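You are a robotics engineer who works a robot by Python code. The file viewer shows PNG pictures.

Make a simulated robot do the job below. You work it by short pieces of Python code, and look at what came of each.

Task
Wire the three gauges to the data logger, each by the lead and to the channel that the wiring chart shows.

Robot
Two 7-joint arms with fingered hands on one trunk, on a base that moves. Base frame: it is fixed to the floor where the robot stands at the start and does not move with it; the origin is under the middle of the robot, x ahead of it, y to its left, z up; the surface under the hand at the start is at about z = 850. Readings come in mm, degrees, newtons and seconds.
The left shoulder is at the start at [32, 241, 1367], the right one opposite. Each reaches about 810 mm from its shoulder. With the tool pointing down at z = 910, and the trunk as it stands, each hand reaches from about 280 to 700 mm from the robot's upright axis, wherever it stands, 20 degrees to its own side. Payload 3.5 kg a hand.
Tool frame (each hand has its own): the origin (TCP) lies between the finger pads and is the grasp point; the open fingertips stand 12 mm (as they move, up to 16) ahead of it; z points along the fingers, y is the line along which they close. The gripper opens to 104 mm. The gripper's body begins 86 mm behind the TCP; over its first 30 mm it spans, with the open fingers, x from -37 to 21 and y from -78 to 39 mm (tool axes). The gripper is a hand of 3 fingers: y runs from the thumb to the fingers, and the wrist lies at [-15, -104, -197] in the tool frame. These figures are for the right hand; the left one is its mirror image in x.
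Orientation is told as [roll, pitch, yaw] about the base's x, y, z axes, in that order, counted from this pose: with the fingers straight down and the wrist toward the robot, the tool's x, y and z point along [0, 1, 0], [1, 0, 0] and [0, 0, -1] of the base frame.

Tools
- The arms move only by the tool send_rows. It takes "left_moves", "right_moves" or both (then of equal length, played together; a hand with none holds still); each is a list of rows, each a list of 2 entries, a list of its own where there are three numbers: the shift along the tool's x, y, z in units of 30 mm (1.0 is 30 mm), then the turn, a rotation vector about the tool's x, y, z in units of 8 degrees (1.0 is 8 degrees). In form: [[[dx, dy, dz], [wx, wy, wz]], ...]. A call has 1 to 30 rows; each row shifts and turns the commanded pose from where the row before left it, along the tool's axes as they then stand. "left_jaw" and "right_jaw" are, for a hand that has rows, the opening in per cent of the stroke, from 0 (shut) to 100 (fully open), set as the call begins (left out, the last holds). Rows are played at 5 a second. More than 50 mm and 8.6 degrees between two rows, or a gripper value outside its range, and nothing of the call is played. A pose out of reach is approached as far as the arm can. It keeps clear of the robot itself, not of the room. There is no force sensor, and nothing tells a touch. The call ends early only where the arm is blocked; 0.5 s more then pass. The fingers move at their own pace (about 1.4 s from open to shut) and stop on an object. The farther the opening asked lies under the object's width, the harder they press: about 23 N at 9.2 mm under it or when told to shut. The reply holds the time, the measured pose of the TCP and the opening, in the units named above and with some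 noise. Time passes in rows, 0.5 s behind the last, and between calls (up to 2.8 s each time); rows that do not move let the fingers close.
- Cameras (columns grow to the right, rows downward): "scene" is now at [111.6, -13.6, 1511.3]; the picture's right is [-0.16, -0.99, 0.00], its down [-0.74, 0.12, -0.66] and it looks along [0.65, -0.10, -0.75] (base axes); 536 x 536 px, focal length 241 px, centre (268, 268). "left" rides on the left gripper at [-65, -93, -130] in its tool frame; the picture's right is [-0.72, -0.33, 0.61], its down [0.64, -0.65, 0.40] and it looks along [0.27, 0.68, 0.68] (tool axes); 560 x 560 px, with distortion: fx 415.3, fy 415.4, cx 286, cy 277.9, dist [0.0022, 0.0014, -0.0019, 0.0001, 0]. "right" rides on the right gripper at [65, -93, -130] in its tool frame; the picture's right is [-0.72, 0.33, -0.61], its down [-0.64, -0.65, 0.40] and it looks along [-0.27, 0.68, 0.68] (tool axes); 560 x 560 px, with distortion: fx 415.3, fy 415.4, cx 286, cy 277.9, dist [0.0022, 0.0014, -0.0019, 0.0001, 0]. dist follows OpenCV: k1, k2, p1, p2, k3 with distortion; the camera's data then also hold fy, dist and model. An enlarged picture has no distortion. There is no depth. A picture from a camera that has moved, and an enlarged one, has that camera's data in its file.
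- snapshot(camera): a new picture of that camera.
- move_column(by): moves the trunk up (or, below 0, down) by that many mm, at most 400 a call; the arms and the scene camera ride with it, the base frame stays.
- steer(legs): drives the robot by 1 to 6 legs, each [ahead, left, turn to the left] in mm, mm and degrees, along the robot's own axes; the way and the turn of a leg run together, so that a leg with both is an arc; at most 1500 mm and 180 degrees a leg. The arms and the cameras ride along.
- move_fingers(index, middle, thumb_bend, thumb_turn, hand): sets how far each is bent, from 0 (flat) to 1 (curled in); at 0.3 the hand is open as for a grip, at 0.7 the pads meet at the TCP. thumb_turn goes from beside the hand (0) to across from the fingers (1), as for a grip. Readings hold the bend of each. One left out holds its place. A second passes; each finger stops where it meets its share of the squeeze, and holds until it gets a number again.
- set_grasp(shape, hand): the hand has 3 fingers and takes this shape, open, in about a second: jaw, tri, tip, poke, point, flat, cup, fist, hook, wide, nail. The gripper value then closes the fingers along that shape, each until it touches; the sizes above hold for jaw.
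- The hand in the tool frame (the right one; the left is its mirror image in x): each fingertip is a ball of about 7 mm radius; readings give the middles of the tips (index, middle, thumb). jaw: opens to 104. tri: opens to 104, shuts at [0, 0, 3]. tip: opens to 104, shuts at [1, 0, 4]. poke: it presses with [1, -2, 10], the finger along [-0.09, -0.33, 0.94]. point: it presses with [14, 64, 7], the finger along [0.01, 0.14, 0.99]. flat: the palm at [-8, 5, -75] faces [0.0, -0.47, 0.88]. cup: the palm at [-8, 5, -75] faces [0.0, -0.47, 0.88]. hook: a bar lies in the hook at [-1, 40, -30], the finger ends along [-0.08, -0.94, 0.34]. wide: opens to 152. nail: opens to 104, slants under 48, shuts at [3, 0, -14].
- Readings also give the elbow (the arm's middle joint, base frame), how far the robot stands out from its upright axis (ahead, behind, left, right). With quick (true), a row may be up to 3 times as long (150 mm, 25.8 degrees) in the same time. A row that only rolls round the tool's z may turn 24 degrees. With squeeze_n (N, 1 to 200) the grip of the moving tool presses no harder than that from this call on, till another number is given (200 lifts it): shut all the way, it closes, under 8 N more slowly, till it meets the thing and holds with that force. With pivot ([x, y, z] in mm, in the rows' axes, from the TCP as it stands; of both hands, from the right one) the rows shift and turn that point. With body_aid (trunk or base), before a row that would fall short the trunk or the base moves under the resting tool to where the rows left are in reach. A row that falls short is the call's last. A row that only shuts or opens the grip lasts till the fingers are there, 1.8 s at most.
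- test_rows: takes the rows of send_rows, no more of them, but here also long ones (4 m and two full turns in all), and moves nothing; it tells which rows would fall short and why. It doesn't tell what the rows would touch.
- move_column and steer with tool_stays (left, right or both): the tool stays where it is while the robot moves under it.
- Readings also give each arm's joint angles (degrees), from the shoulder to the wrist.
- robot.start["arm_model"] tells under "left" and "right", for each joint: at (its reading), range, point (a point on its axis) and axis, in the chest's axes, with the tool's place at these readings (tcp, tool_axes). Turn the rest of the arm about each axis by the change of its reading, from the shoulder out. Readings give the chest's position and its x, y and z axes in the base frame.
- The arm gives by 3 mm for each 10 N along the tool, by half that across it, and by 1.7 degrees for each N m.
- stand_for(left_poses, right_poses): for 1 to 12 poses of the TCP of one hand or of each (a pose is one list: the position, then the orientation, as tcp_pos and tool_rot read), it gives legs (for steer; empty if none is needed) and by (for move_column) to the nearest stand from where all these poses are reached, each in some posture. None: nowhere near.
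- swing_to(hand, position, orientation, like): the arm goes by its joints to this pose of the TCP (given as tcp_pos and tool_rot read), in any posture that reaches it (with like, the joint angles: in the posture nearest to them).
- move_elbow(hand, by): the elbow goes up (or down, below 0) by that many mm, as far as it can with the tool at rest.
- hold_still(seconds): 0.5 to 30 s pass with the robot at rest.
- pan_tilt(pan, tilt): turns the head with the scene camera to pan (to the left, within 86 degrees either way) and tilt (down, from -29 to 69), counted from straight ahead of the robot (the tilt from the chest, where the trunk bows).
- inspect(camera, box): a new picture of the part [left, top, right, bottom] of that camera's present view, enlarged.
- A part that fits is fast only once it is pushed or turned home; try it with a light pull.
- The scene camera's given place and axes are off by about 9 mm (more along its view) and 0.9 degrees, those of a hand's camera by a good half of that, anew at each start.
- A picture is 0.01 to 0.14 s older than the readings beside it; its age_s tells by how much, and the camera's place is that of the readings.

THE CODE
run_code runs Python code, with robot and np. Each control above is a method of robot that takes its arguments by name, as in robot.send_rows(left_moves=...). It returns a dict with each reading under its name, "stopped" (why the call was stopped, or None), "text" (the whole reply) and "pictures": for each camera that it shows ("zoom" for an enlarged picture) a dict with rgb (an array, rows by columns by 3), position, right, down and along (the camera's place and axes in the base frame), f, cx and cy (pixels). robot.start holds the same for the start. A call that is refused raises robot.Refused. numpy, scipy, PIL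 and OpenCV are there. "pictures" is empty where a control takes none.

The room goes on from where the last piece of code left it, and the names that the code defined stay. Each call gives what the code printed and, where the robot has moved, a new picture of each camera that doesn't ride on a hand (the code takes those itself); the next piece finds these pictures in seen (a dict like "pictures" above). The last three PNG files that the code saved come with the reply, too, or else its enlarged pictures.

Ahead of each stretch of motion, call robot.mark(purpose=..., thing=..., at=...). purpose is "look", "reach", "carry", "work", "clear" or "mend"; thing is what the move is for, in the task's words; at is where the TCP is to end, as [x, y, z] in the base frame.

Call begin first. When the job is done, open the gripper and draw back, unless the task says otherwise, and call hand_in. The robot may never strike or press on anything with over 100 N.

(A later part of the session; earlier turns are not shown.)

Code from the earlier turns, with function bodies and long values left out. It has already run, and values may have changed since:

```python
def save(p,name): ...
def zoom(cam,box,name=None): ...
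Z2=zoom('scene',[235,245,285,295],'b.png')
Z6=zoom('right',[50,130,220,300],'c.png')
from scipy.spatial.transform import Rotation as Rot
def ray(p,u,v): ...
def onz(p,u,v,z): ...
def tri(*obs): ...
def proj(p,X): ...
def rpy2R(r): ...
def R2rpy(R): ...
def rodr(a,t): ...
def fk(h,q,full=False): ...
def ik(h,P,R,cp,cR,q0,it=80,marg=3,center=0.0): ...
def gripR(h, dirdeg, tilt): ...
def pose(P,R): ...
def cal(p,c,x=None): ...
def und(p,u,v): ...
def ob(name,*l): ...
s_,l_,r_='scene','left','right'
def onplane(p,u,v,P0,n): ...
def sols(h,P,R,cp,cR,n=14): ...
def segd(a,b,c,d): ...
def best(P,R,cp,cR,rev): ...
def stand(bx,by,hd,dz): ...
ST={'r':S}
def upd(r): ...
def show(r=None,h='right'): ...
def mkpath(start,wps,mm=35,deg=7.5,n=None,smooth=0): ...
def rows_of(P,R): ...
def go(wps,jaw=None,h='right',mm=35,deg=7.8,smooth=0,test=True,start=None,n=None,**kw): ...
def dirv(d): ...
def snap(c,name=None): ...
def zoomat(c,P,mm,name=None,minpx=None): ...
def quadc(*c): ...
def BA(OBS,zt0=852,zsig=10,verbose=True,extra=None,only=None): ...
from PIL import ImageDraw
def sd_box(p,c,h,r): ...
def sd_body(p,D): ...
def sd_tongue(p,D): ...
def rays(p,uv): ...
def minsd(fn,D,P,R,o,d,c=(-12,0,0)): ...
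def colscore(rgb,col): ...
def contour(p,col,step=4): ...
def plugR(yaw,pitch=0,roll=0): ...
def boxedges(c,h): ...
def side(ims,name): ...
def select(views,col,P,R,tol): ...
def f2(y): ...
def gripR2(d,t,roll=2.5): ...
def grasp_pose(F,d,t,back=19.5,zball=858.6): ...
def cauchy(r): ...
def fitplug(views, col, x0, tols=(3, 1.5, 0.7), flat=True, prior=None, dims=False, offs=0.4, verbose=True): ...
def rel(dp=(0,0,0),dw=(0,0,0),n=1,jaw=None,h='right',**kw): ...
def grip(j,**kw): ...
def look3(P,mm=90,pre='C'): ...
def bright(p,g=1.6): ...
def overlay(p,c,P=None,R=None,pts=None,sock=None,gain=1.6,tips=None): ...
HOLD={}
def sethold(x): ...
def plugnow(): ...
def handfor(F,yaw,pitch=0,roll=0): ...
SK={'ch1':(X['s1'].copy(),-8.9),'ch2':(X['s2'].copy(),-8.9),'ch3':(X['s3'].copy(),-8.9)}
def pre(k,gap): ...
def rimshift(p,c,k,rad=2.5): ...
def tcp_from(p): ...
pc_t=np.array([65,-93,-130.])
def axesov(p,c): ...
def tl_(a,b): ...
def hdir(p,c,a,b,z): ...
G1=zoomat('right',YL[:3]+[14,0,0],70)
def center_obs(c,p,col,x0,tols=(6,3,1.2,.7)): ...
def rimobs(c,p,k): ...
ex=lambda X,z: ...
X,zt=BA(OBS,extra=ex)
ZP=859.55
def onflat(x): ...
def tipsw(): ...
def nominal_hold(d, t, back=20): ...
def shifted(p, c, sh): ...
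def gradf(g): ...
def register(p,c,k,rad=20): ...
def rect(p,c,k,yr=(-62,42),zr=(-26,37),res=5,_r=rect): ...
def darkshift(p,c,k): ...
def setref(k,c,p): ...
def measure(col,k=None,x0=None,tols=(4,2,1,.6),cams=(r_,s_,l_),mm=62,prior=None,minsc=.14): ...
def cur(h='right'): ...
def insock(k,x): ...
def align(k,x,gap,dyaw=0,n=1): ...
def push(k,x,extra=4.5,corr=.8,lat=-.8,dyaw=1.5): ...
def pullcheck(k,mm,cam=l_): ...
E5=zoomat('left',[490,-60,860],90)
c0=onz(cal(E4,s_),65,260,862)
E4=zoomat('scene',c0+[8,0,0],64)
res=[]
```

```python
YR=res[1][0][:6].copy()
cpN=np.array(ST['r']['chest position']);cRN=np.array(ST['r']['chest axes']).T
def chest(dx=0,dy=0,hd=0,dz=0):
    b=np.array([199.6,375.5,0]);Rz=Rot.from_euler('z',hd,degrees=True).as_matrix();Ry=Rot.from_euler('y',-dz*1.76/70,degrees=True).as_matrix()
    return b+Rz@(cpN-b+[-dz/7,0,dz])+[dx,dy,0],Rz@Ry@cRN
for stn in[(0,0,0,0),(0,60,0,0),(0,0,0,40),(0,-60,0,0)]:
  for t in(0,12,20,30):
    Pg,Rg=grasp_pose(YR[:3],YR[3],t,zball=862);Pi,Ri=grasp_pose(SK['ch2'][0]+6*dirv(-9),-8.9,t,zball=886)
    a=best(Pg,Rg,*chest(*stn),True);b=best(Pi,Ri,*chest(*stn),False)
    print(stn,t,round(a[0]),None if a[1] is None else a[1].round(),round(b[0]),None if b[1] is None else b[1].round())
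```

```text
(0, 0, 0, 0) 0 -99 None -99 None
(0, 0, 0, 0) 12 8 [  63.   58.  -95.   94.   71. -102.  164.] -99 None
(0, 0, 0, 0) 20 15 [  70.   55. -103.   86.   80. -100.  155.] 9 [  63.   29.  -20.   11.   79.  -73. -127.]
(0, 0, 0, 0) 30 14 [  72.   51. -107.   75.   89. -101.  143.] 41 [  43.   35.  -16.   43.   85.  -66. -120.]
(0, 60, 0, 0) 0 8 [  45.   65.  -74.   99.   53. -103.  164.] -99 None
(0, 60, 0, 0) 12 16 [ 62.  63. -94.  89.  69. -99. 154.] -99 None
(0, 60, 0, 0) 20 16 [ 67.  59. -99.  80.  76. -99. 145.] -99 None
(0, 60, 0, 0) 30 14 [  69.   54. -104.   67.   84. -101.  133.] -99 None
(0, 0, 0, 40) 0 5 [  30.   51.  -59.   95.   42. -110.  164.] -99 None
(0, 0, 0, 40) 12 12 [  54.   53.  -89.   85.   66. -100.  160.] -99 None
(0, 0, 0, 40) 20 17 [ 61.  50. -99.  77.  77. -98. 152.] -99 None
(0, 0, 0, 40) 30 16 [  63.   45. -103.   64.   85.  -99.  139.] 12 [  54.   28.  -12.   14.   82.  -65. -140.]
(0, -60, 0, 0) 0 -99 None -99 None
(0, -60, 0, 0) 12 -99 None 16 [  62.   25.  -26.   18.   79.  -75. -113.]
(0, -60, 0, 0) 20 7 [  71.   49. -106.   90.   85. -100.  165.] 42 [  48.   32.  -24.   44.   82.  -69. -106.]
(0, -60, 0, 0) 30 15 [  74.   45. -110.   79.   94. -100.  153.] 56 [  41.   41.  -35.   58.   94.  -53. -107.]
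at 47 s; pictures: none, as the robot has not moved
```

```python
Rp=plugR(YR[3])
for u,v in[(215,348),(160,305),(100,258),(40,213),(0,185),(340,390),(450,388),(530,378)]:
    print((Rp.T@(onz(cal(E4,s_),u,v,854.8)-YR[:3]))[:2])
P,R=cur()
Pg,Rg=grasp_pose(YR[:3],YR[3],28,back=20,zball=862)
wp=[(P+[0,0,42]-3*dirv(3),R,21),([715,150,950],gripR2(-10,16)),([660,50,975],gripR2(-70,22)),([580,-20,975],gripR2(-150,26)),(Pg+[0,0,80],Rg)]
Ps,Rs=mkpath((P,R),wp+[(Pg,Rg)],deg=11,mm=45);print(len(Ps),robot.test_rows(right_moves=rows_of(Ps,Rs))['text'])
```

```text
[ 3.16 -6.88]
[ -0.24 -15.14]
[ -4.02 -24.3 ]
[ -7.51 -33.57]
[ -9.53 -39.79]
[ 1.62 10.93]
[-6.14 26.11]
[-13.22  37.12]
26 every row is in reach
right fingertips at the last pose, as now bent (base frame): [[507.0, -51.0, 860.0], [534.0, -50.0, 919.0], [520.0, -31.0, 860.0]]
at 47 s; pictures: scene
```

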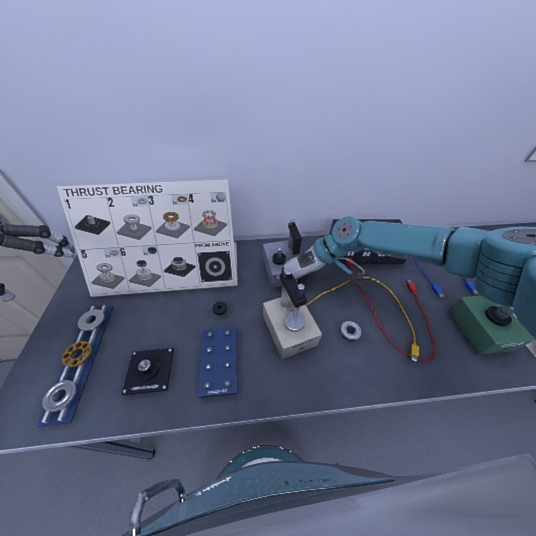

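```python
rel(3*dirv(3.3))
robot.mark(purpose='clear',thing="yellow lead's plug in the RUNOUT gauge",at=wp[0][0].tolist())
grip(30)
robot.mark(purpose='reach',thing="yellow lead's other plug",at=Pg.tolist())
go(wp,start=cur(),smooth=1,deg=8.3,mm=38);show()
G1=zoomat('right',YR[:3]-14*dirv(145),70)
x,V=fitplug([(r_,G1),(s_,E4)],'yellow',YR,flat=False,offs=.8,prior=lambda x:[(x[2]-860.5)/.6]);
side([overlay(G1,r_,x[:3],plugR(*x[3:6]),V[0][2]),bright(snap('right')),bright(zoomat('left',SK['RUN'][0]-10*dirv(3),80))],'a.png')
```

```text
moved [ 0.25 -1.24  0.17] turned [-0.    0.04  0.01] at [732.79 227.69 890.95] [-13.7, -3.5, 95.9] w 9.7 stopped None
w 33.4 [[0.0, 23.1, 3.8], [-8.7, -4.0, -47.5], [0.2, -23.4, 2.7]] [0.58, 0.93, 0.57, 1.0] [734.5, 227.4, 890.5] None
30 rows; pos err [ 1.68 -2.56 -1.33] rot err [ 0.3  -0.27 -0.06]
time 55.8
stopped None
right_tcp_pos [514.6, -41.9, 944.2]
right_tool_rot [-28.1, -2.1, -125.1]
right_gripper_width 33.4
right_fingertips [[0.0, 23.1, 3.8], [-8.6, -4.3, -46.2], [0.2, -23.4, 2.7]]
right_bend [0.58, 0.93, 0.57, 1.0]
right_joint angles [86.2, 57.4, -113.8, 88.1, 93.2, -106.3, 148.2]
right_elbow [427.9, -103.4, 1261.5]
robot x, y, heading [199.6, 375.5, 0.2]
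chest position [221.7, 375.6, 1299.0]
fit [495.21 -27.39 860.36 144.49  -2.7    0.18  -0.11   0.4    0.38  -0.32] cost 4.1 pts [140, 114]
at 56 s; pictures: scene, a.png
```

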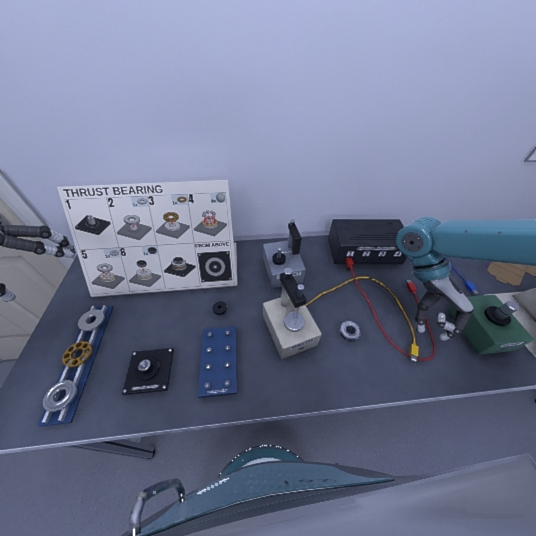

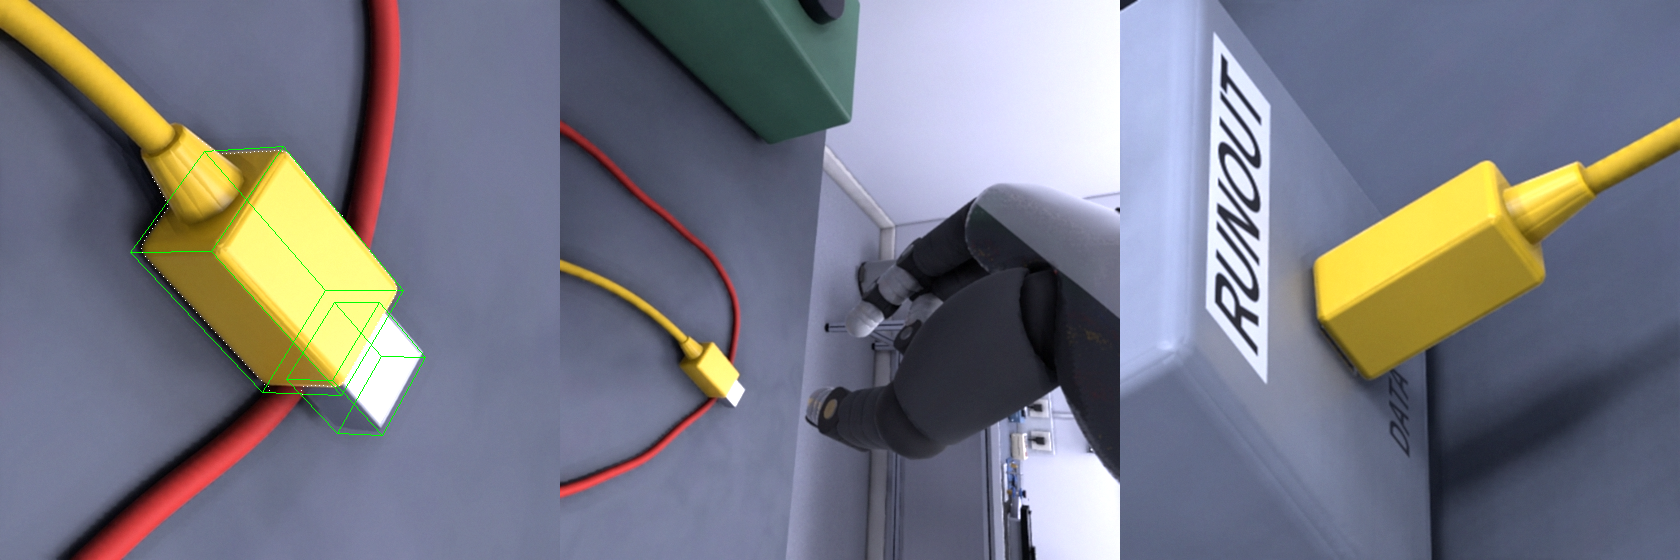

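```python
YR=x[:6].copy()
def descend(F,t,col,back=20,zball=861.8):
    Pg,Rg=grasp_pose(F[:3],F[3],t,back=back,zball=zball)
    go([(Pg+[0,0,15],Rg),(Pg,Rg,10)],start=cur())
    G=zoomat('right',F[:3]-14*dirv(F[3]),80)
    x,V=fitplug([(r_,G)],col,F,flat=False,prior=lambda x:np.r_[(x[2]-F[2])/.2,(x[4:6]-F[4:6])/.2],offs=.01)
    P,R=tcp_from(G);tp=np.array([P+R@t for t in ST['r']['right_fingertips']])[[0,2]]
    print('tips in plug frame',(tp-x[:3])@plugR(*x[3:6]),'tcp',P,ST['r']['right_tcp_pos'],ST['r']['right_fingertips'])
    side([overlay(G,r_,x[:3],plugR(*x[3:6]),V[0][2],tips=tp),bright(zoomat('scene',Pg,100))],'a.png');return x
x=descend(YR,28,'yellow',zball=862.2)
```

```text
4 rows; pos err [-0.17 -0.05 -0.58] rot err [-0.17  0.09  0.33]
fit [496.15 -26.67 860.33 143.23  -2.68   0.18   0.    -0.  ] cost 2.5 pts [86]
tips in plug frame [[-19.85  23.33   2.65]
 [-19.38 -23.17   1.46]] tcp [513.05 -39.35 864.39] [512.5, -40.5, 865.2] [[0.0, 23.1, 3.8], [-8.6, -4.3, -46.2], [0.2, -23.4, 2.7]]
at 57 s; pictures: scene, a.png
```

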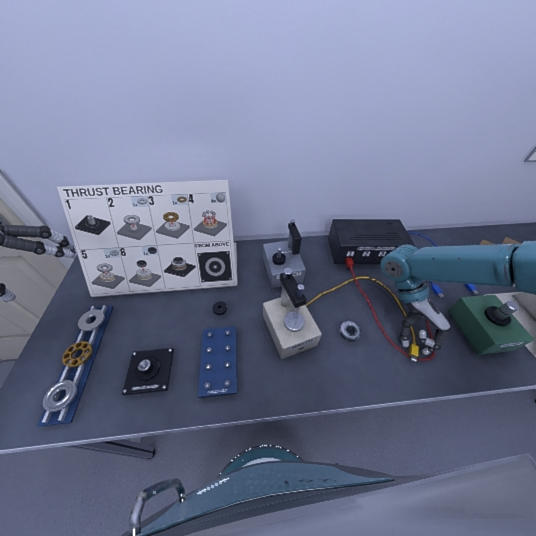

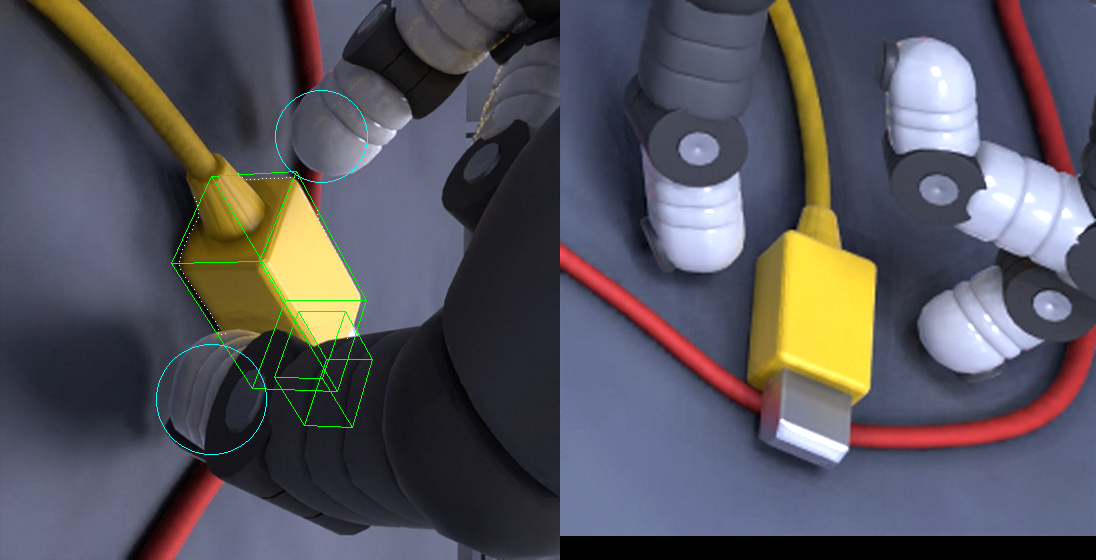

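```python
grip(0)
P,R=cur();HOLD['p']=R.T@(x[:3]-P)+[0,-1,-1];HOLD['R']=R.T@plugR(*x[3:6])
Pe,Re=handfor(pre('ch2',10),-8.9);print(Pe,R2rpy(Re))
robot.mark(purpose='carry',thing="yellow lead's plug to channel 2",at=handfor(SK['ch2'][0],-8.9)[0].tolist())
wp=[(P+[0,0,22],R,11),([530,-45,925],gripR2(-195,28)),([570,-50,935],gripR2(-120,28)),([625,-40,930],gripR2(-45,28)),(Pe-60*dirv(-9)+[0,0,14],Re,30),(Pe,Re,20)]
Ps,Rs=mkpath((P,R),wp,deg=12,mm=45);print(len(Ps),robot.test_rows(right_moves=rows_of(Ps,Rs))['text'])
go(wp,start=(P,R),smooth=2,deg=8.3);show()
x,V=measure('yellow','ch2',minsc=.17)
```

```text
w 13.6 [[1.3, 11.0, 3.1], [-8.1, -4.3, -49.9], [0.5, -12.8, 1.4]] [0.67, 0.94, 0.64, 1.0] [512.4, -40.5, 865.3] None
[759.04 -18.82 889.31] [-25.26  -2.58  82.55]
24 every row is in reach
right fingertips at the last pose, as now bent (base frame): [[762.0, -8.0, 886.0], [746.0, -23.0, 939.0], [759.0, -32.0, 887.0]]
31 rows; pos err [-1.21  1.86 -0.06] rot err [ 0.06  0.27 -0.03]
time 66.0
stopped None
right_tcp_pos [758.3, -17.0, 888.7]
right_tool_rot [-25.1, -2.6, 82.6]
right_gripper_width 11.8
right_fingertips [[1.1, 11.6, 3.6], [-9.6, -2.8, -59.2], [0.5, -12.8, 1.4]]
right_bend [0.67, 1.0, 0.65, 1.0]
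right_joint angles [80.5, 49.2, -123.4, 50.0, -3.2, 44.0, 40.4]
right_elbow [448.7, -77.5, 1231.5]
robot x, y, heading [199.6, 375.5, 0.2]
chest position [222.1, 376.0, 1298.8]
right reg 0.4 [ 0.14 -1.1 ]
scene reg 0.16 [-0.27  0.04]
left reg 0.68 [-0.44  0.31]
fit [777.62 -20.9  883.45  -9.41   2.24   0.65  -0.05  -0.04   0.33  -0.08  -0.06   0.02] cost 3.6 pts [77, 31, 131]
tip in socket frame [-11.89   2.55  -1.68] face [-23.68   2.66  -1.22] dyaw,pitch,roll -0.51 [2.24 0.65]
at 66 s; pictures: scene, a.png, b.png
```

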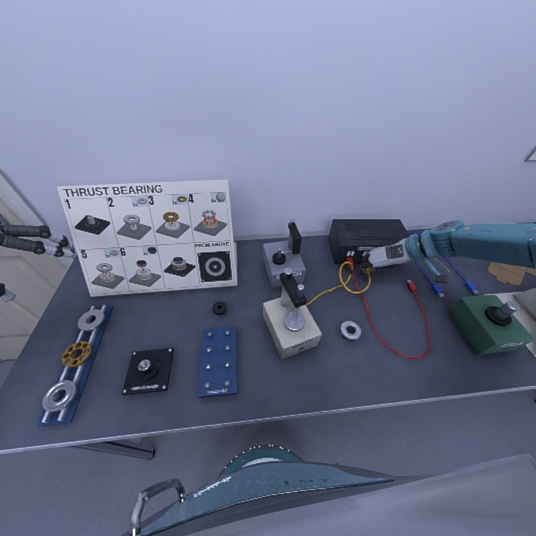

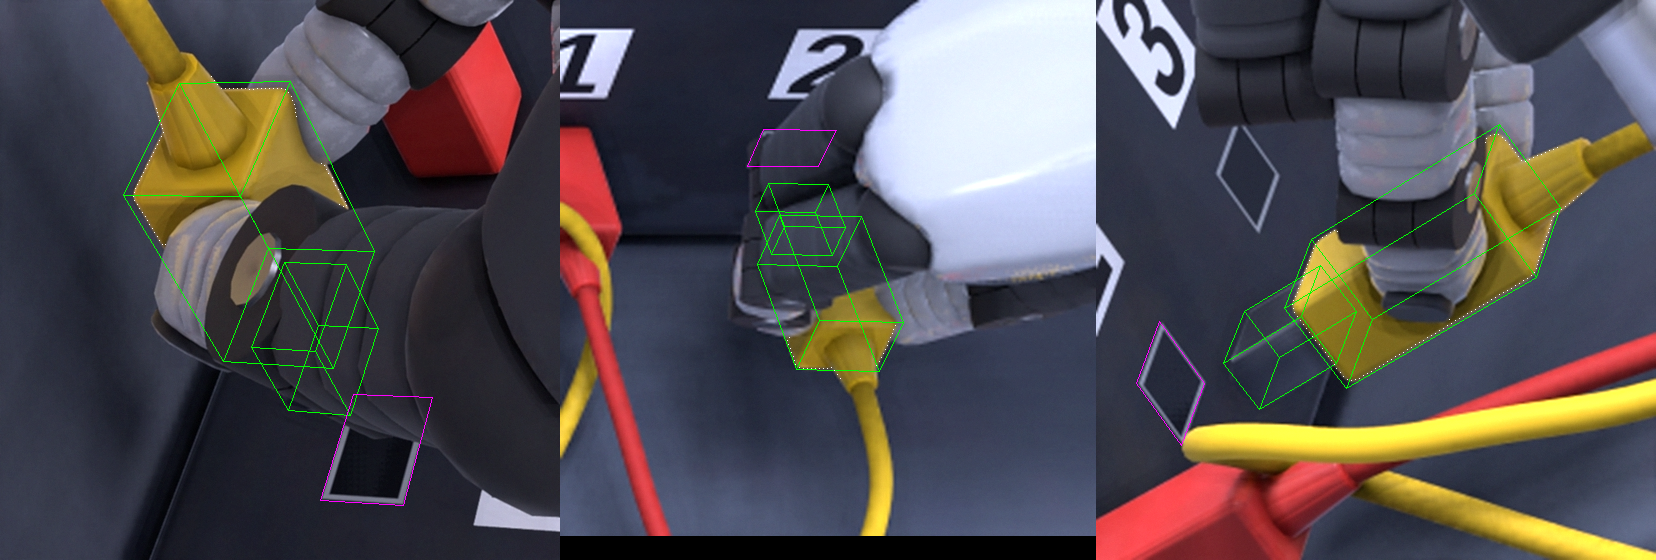

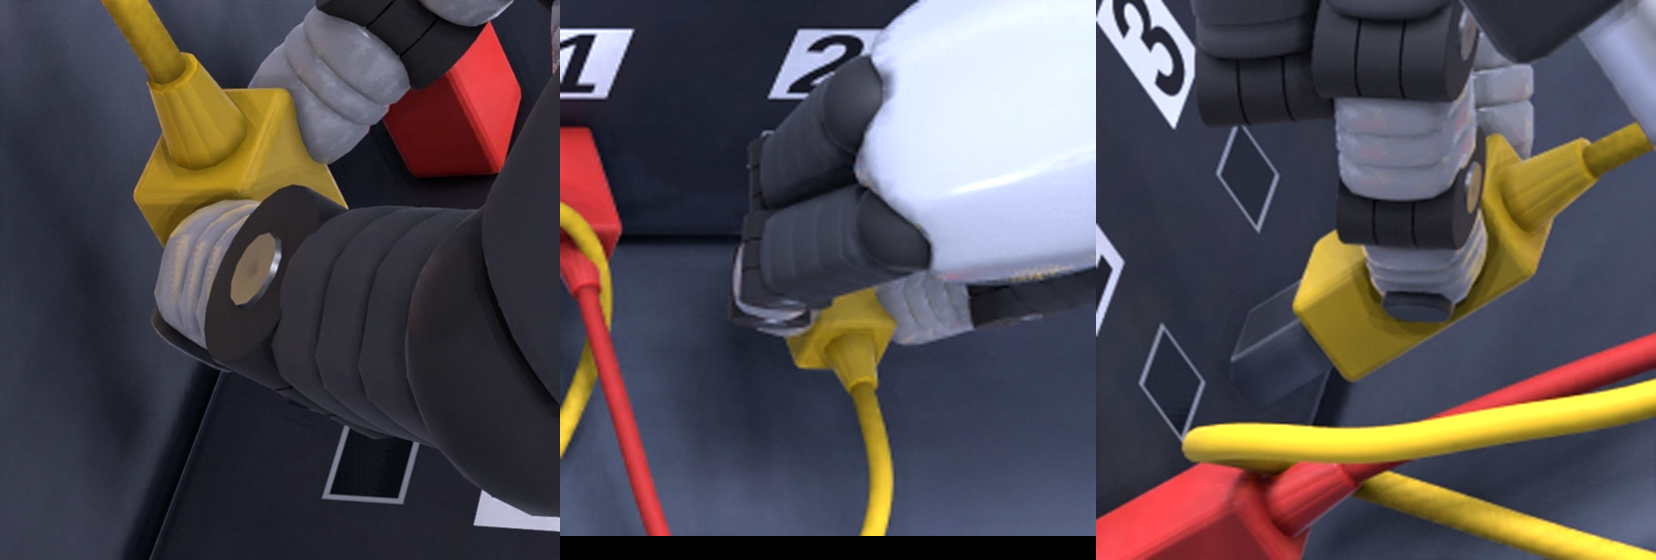

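```python
side([bright(zoomat('scene',[720,50,870],260)),bright(zoomat('left',[740,40,870],220)),bright(snap('right'))],'c.png')
```

```text
at 66 s; pictures: c.png
```

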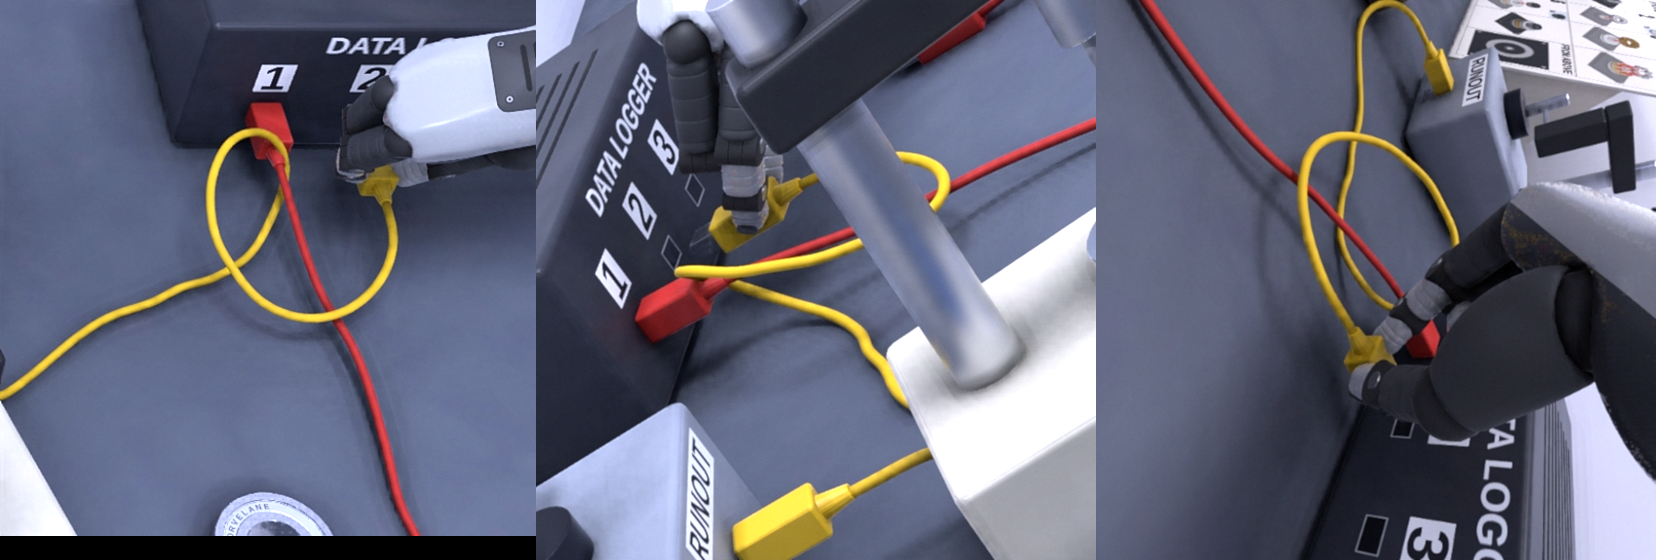

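```python
align('ch2',x,2.2,n=2)
x,V=measure('yellow','ch2',minsc=.17)
```

```text
hold [-15.7   -1.64  13.49] [   2.08 -152.79   -3.12]
moved [ 8.95 -5.13  0.07] turned [-0.87 -2.25  0.59] at [767.   -22.05 889.19] [-27.4, -2.0, 83.2] w 11.9 stopped None
right reg 0.35 [-0.32 -0.1 ]
scene reg 0.11 [-0.11 -0.11]
left reg 0.5 [-0.4   0.26]
fit [787.31 -25.84 883.75  -9.7    0.24   0.47   0.04   0.01   0.34   0.01   0.03   0.04] cost 3.7 pts [76, 30, 131]
tip in socket frame [-1.55 -0.89 -0.97] face [-13.35  -0.72  -0.92] dyaw,pitch,roll -0.8 [0.24 0.47]
at 67 s; pictures: scene, a.png, b.png
```

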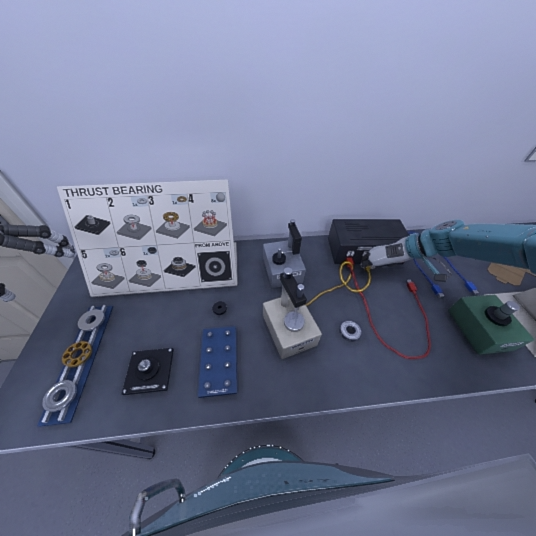

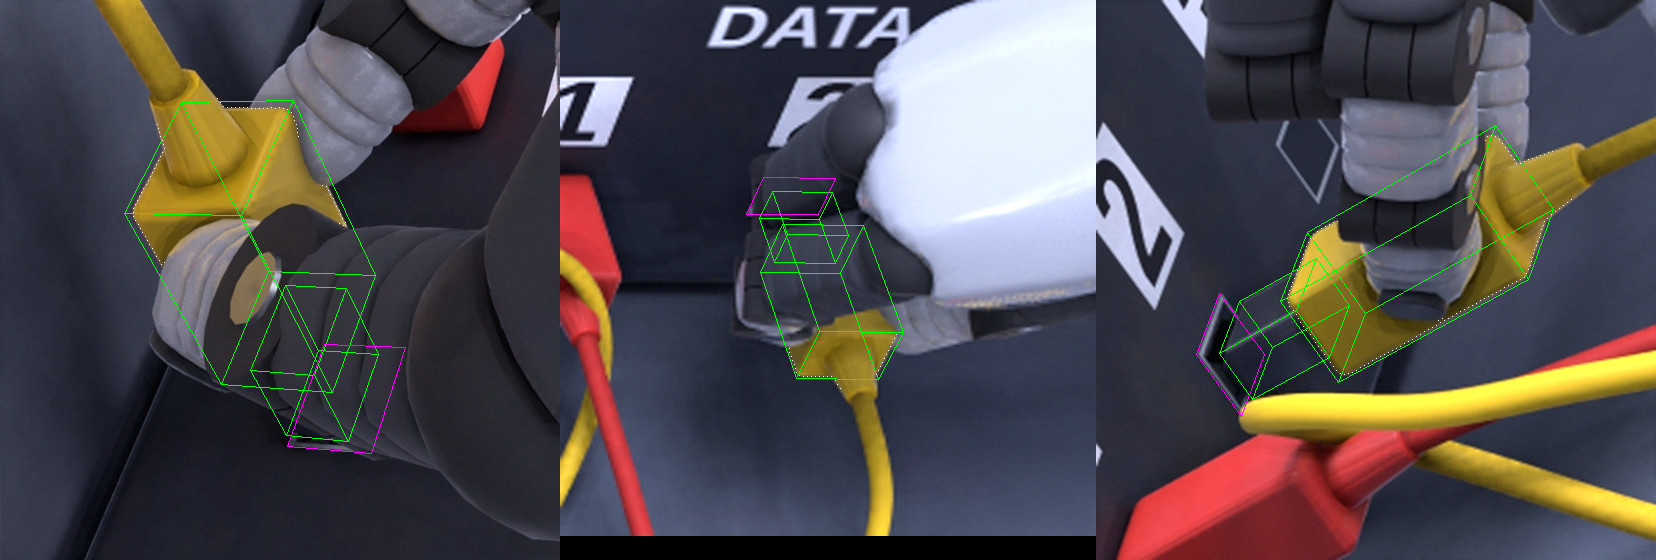

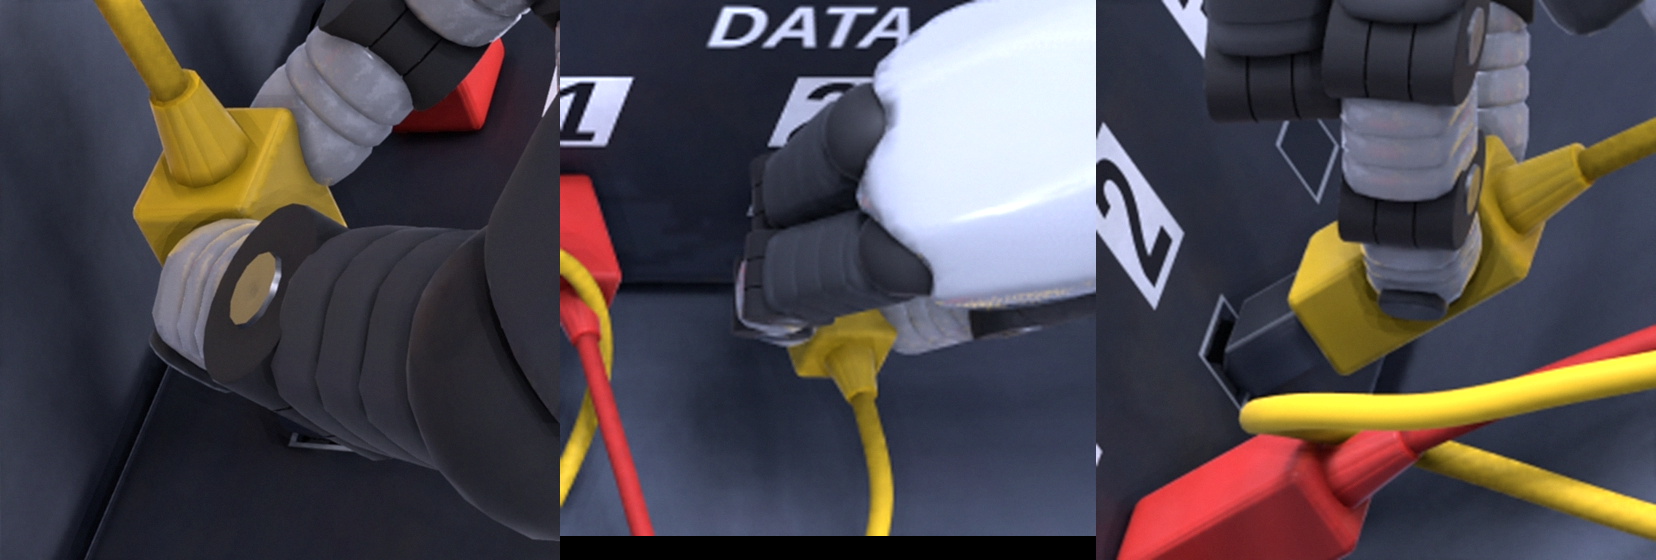

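```python
push('ch2',x,extra=6,corr=.9,lat=-2.2,dyaw=3)
x,V=measure('yellow','ch2',x0=np.r_[SK['ch2'][0]-1.5*dirv(-9),-10,0,0],minsc=.17)
```

```text
hold [-15.84  -1.54  14.25] [   3.35 -152.45   -2.96]
asked [19.35 -1.4   0.87] moved [16.19 -0.65  1.4 ] None [[1.1, 11.6, 3.6], [-9.6, -2.8, -59.2], [3.2, -13.4, 2.0]]
right reg 0.36 [0.1  0.64]
scene reg 0.05 [ 1.29 -2.14]
left reg 0.25 [-2.6  -0.28]
fit [801.01 -27.6  884.78  -9.01   0.17   1.81   0.06   0.02   0.25  -0.16   0.07   0.03] cost 4.3 pts [78, 32, 114]
tip in socket frame [12.26 -0.37  0.08] face [ 0.46 -0.34  0.11] dyaw,pitch,roll -0.11 [0.17 1.81]
at 69 s; pictures: scene, a.png, b.png
```

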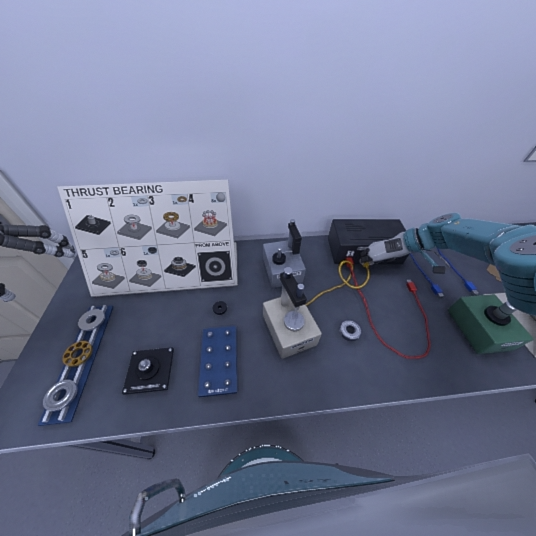

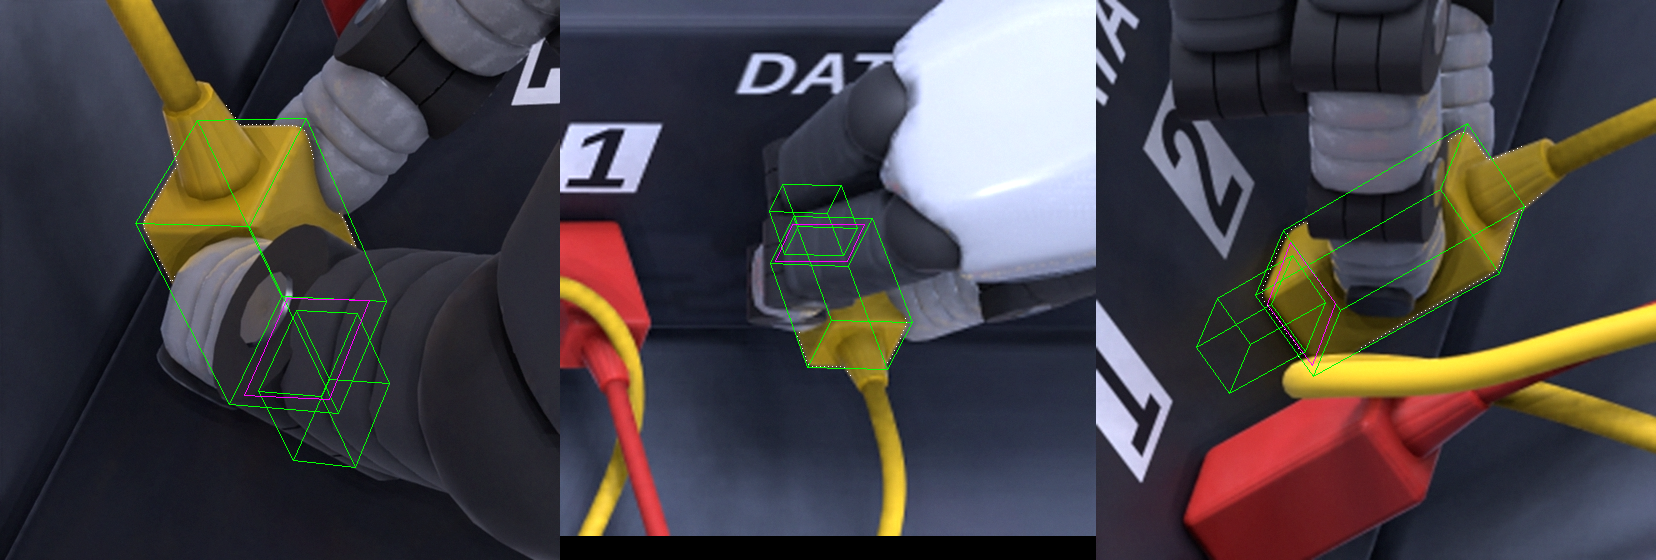

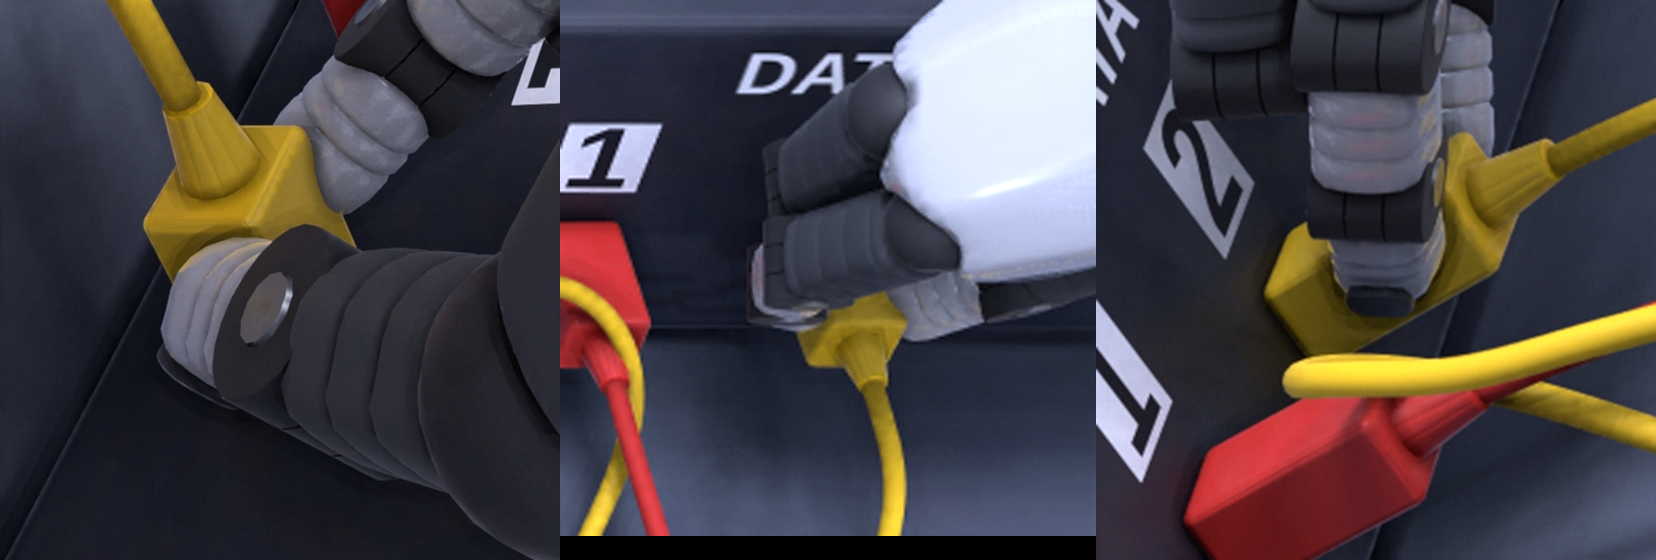

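```python
pullcheck('ch2',6.5)
E6=zoomat('scene',[688,-135,860],70)
x,V=fitplug([(s_,E6),(r_,Z6),(s_,Z2)],'red',[703,-139,ZP,-8,0,0],tols=(5,2,1),prior=onflat);RR=x[:6].copy()
side([overlay(p,c,x[:3],plugR(*x[3:6]),uv) for c,p,uv,o,d in V],'b.png')
```

```text
moved [-1.76  0.59  0.01] turned [-0.07 -0.33 -0.32] at [781.13 -24.61 890.61] [-27.5, -2.2, 86.4] w 11.5 stopped None
[[0.5, 11.9, 3.7], [-9.6, -2.8, -59.2], [2.0, -12.9, 1.9]]
fit [ 702.93 -139.44  859.71   -8.1     0.01    0.     -0.08    0.05    0.4     0.31   -0.45    0.25] cost 5.2 pts [114, 54, 41]
at 70 s; pictures: scene, a.png, b.png
```

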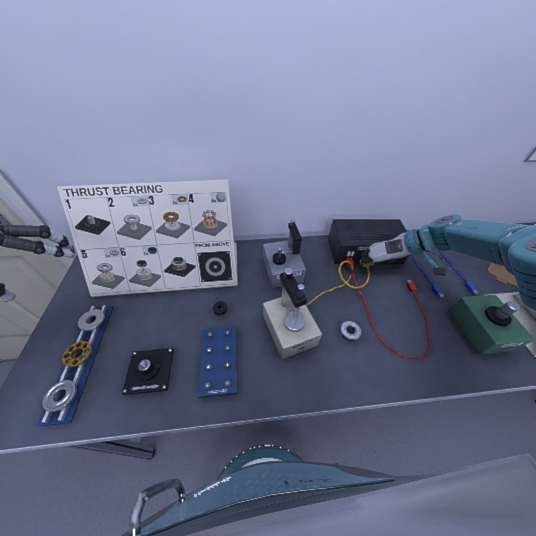

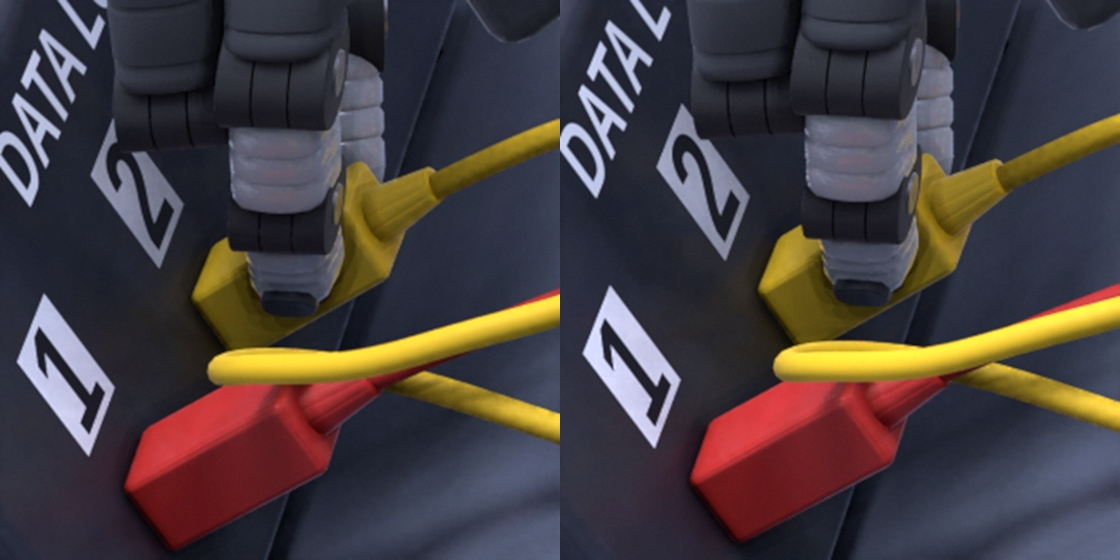

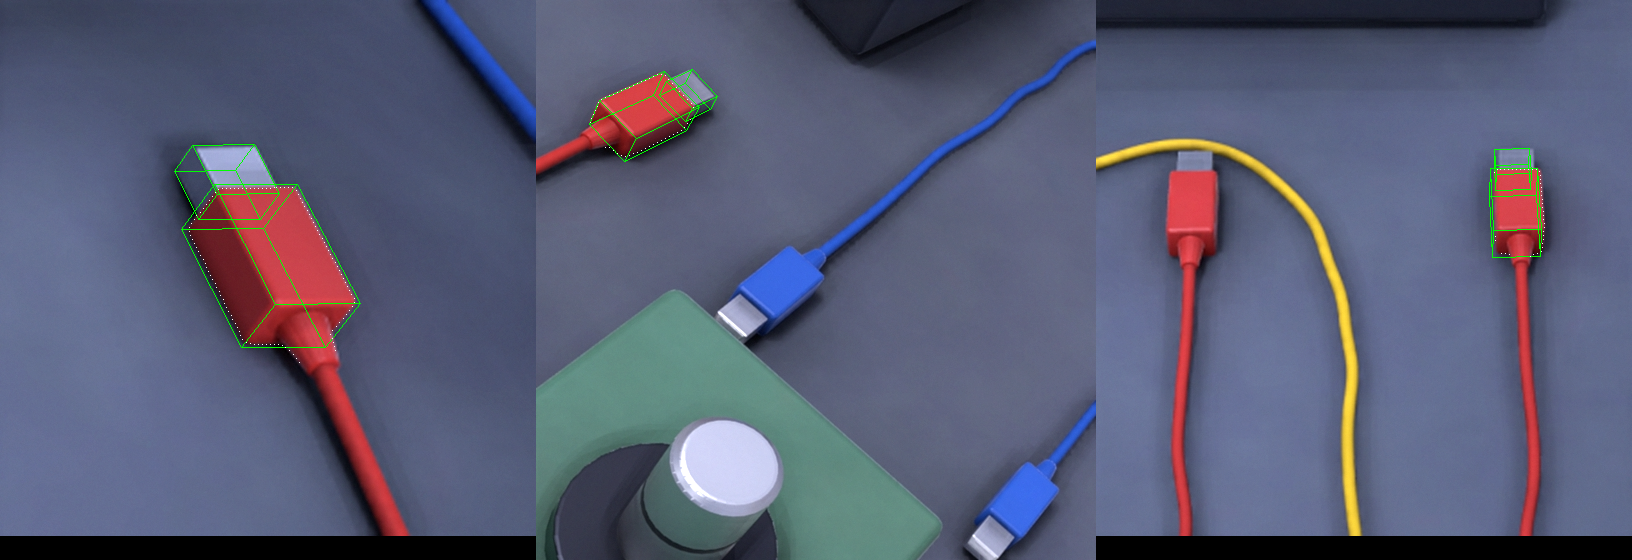

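```python
for stn in[(0,-135,0,-60),(0,-155,0,-60),(10,-155,0,-70),(0,-175,0,-70)]:
    cp,cR=chest(*stn);o=[]
    for F,d,t,rev in[(RR[:3],-8,10,0),(SK['WID'][0]-20*dirv(11.5),11.5,10,0),([656,-208,ZP],175,22,1),(SK['BORE'][0]-20*dirv(-3),-3,22,0),([650,-318,ZP],174.5,12,1),(SK['ch3'][0]+6*dirv(-9),-9,12,0)]:
        b=best(*grasp_pose(F,d,t,zball=F[2]+2),cp,cR,rev);o.append((round(b[0]),round(b[2])))
    print(stn,o)
P,R=cur()
Pl,Rl=cur('left');Lt=(np.array([505,715,1125.]),rpy2R([0,-20,-70]))
wp=[(P+R@[0,0,-40],R,20),([700,5,1005],gripR2(-8,10))]
Ps,Rs=mkpath((P,R),wp,smooth=1);Pls,Rls=mkpath((Pl,Rl),[Lt],n=len(Ps)-1)
print(len(Ps),robot.test_rows(right_moves=rows_of(Ps,Rs),left_moves=rows_of(Pls,Rls))['text'])
```

```text
(0, -135, 0, -60) [(20, 100), (20, 217), (14, 201), (24, 186), (24, 129), (46, 159)]
(0, -155, 0, -60) [(17, 95), (22, 211), (13, 190), (25, 186), (22, 120), (45, 150)]
(10, -155, 0, -70) [(16, 92), (19, 204), (13, 179), (23, 186), (21, 114), (41, 150)]
(0, -175, 0, -70) [(14, 88), (23, 218), (12, 176), (25, 186), (20, 109), (42, 145)]
7 every row is in reach
left fingertips at the last pose, as now bent (base frame): [[519.0, 661.0, 1142.0], [536.0, 665.0, 1142.0], [487.0, 766.0, 1103.0]]
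right fingertips at the last pose, as now bent (base frame): [[701.0, 16.0, 1002.0], [698.0, 0.0, 1065.0], [696.0, -8.0, 1002.0]]
at 70 s; pictures: scene
```

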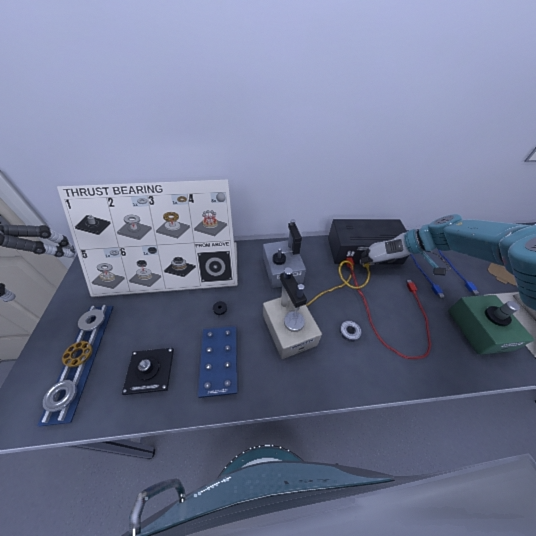

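```python
q=cal(snap('scene'),s_);fr=onz(q,268,445,852);ed=onz(q,268,419,852);print(fr,ed,onz(q,440,405,852))
assert ed[0]-fr[0]>40
robot.mark(purpose='clear',thing="yellow lead's plug in channel 2",at=wp[0][0].tolist())
grip(32)
P,R=cur();Ps,Rs=mkpath((P,R),wp,smooth=1);Pls,Rls=mkpath((Pl,Rl),[Lt],n=len(Ps)-1)
Pg,Rg=grasp_pose(RR[:3],RR[3],10,back=20.5,zball=861.8)
robot.mark(purpose='reach',thing="red lead's other plug",at=Pg.tolist())
upd(robot.send_rows(right_moves=rows_of(Ps,Rs),left_moves=rows_of(Pls,Rls)));show()
side([bright(zoomat('scene',[780,-10,880],160)),bright(zoomat('left',[780,-10,880],160))],'a.png')
upd(robot.steer(legs=[[-1,-135,0]]));show()
upd(robot.move_column(by=-60));show();show(h='left')
```

```text
[379.93 352.67 852.  ] [423.41 345.5  852.  ] [389.04 -29.44 852.  ]
w 34.1 [[-0.3, 24.6, 4.7], [-8.4, -4.7, -47.8], [-0.1, -24.1, 3.2]] [0.57, 0.94, 0.59, 1.0] [781.5, -25.5, 890.3] None
time 72.8
stopped None
right_tcp_pos [696.4, 3.6, 1005.6]
right_tool_rot [-10.0, -2.2, 82.0]
right_gripper_width 34.2
right_fingertips [[-0.3, 24.6, 4.7], [-8.6, -3.4, -47.7], [-0.1, -24.1, 3.2]]
right_bend [0.57, 0.93, 0.59, 1.0]
right_joint angles [102.9, 63.0, -123.7, 76.1, -34.7, 52.7, 81.3]
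right_elbow [405.3, -122.0, 1306.0]
robot x, y, heading [199.6, 375.5, 0.2]
chest position [222.1, 375.5, 1297.1]
time 74.5
stopped None
right_tcp_pos [697.8, -134.2, 1005.5]
right_tool_rot [-9.9, -2.3, 82.1]
right_gripper_width 34.2
right_fingertips [[-0.3, 24.6, 4.7], [-8.6, -3.4, -47.7], [-0.1, -24.1, 3.2]]
right_bend [0.57, 0.93, 0.59, 1.0]
right_joint angles [102.7, 62.9, -123.7, 75.9, -34.4, 52.7, 81.0]
right_elbow [406.3, -259.0, 1308.8]
robot x, y, heading [198.5, 234.3, 0.4]
chest position [221.8, 238.1, 1296.0]
time 75.8
stopped None
right_tcp_pos [698.5, -134.5, 945.9]
right_tool_rot [-10.0, -2.2, 82.0]
right_gripper_width 34.2
right_fingertips [[-0.3, 24.6, 4.7], [-8.6, -3.4, -47.7], [-0.1, -24.1, 3.2]]
right_bend [0.57, 0.93, 0.59, 1.0]
right_joint angles [80.9, 68.6, -87.8, 80.1, -54.2, 59.6, 91.9]
right_elbow [394.1, -276.5, 1201.8]
robot x, y, heading [198.5, 233.8, 0.4]
chest position [235.0, 236.9, 1237.6]
time 75.8
stopped None
left_tcp_pos [507.0, 576.1, 1066.2]
left_tool_rot [0.2, -20.0, -69.8]
left_gripper_width 103.6
left_fingertips [[-6.1, 58.5, 2.5], [11.4, 59.3, 4.2], [-0.2, -59.9, 2.4]]
left_bend [0.3, 0.3, 0.3, 0.97]
left_joint angles [-2.4, 47.1, 41.1, 121.7, 112.0, -98.4, -45.3]
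left_elbow [247.7, 712.7, 1043.7]
robot x, y, heading [198.5, 233.8, 0.4]
chest position [235.0, 236.9, 1237.6]
at 76 s; pictures: scene, a.png
```

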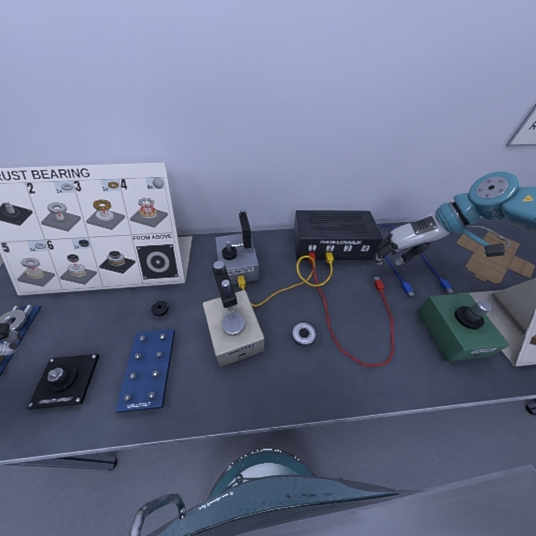

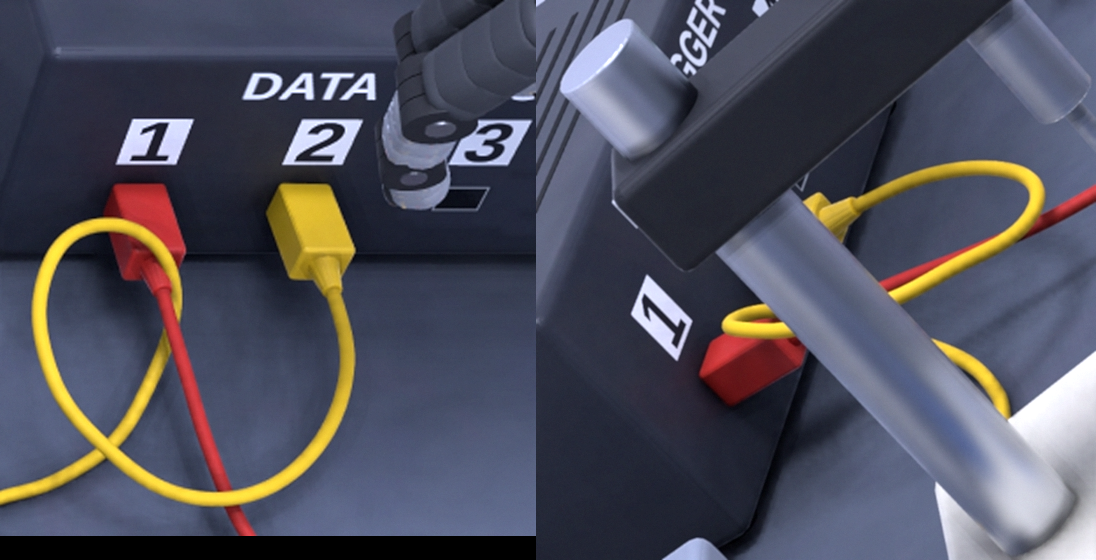

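```python
G1=zoomat('right',RR[:3]-14*dirv(-8),70);E7=zoomat('scene',RR[:3]-14*dirv(-8),70)
x,V=fitplug([(r_,G1),(s_,E7)],'red',RR,prior=onflat,offs=.8);RR=x[:6].copy()
P,R=cur();cam=P+R@pc_t;print('cam',cam)
H3=zoomat('scene',(cam+X['boretop'])/2,220);im=bright(H3);d=ImageDraw.Draw(im)
for w in(cam,X['boretop']):u,v=proj(cal(H3,s_),w);d.ellipse([u-2,v-2,u+2,v+2],fill=(255,0,0))
print('px per mm',H3['f']/((cam-H3['position'])@H3['along']))
side([overlay(G1,r_,x[:3],plugR(*x[3:6]),V[0][2]),im,bright(snap('left'))],'a.png')
Pg,Rg=grasp_pose(RR[:3],RR[3],10,back=20.5,zball=861.8);print(Pg+Rg@pc_t)
```

```text
fit [ 703.01 -140.4   859.49   -8.11    0.     -0.01    0.17   -0.18    0.39   -0.23] cost 4.1 pts [162, 124]
cam [ 598.5  -219.31 1058.69]
px per mm 2.5298838992254753
[ 582.52 -222.37  977.91]
at 76 s; pictures: a.png
```

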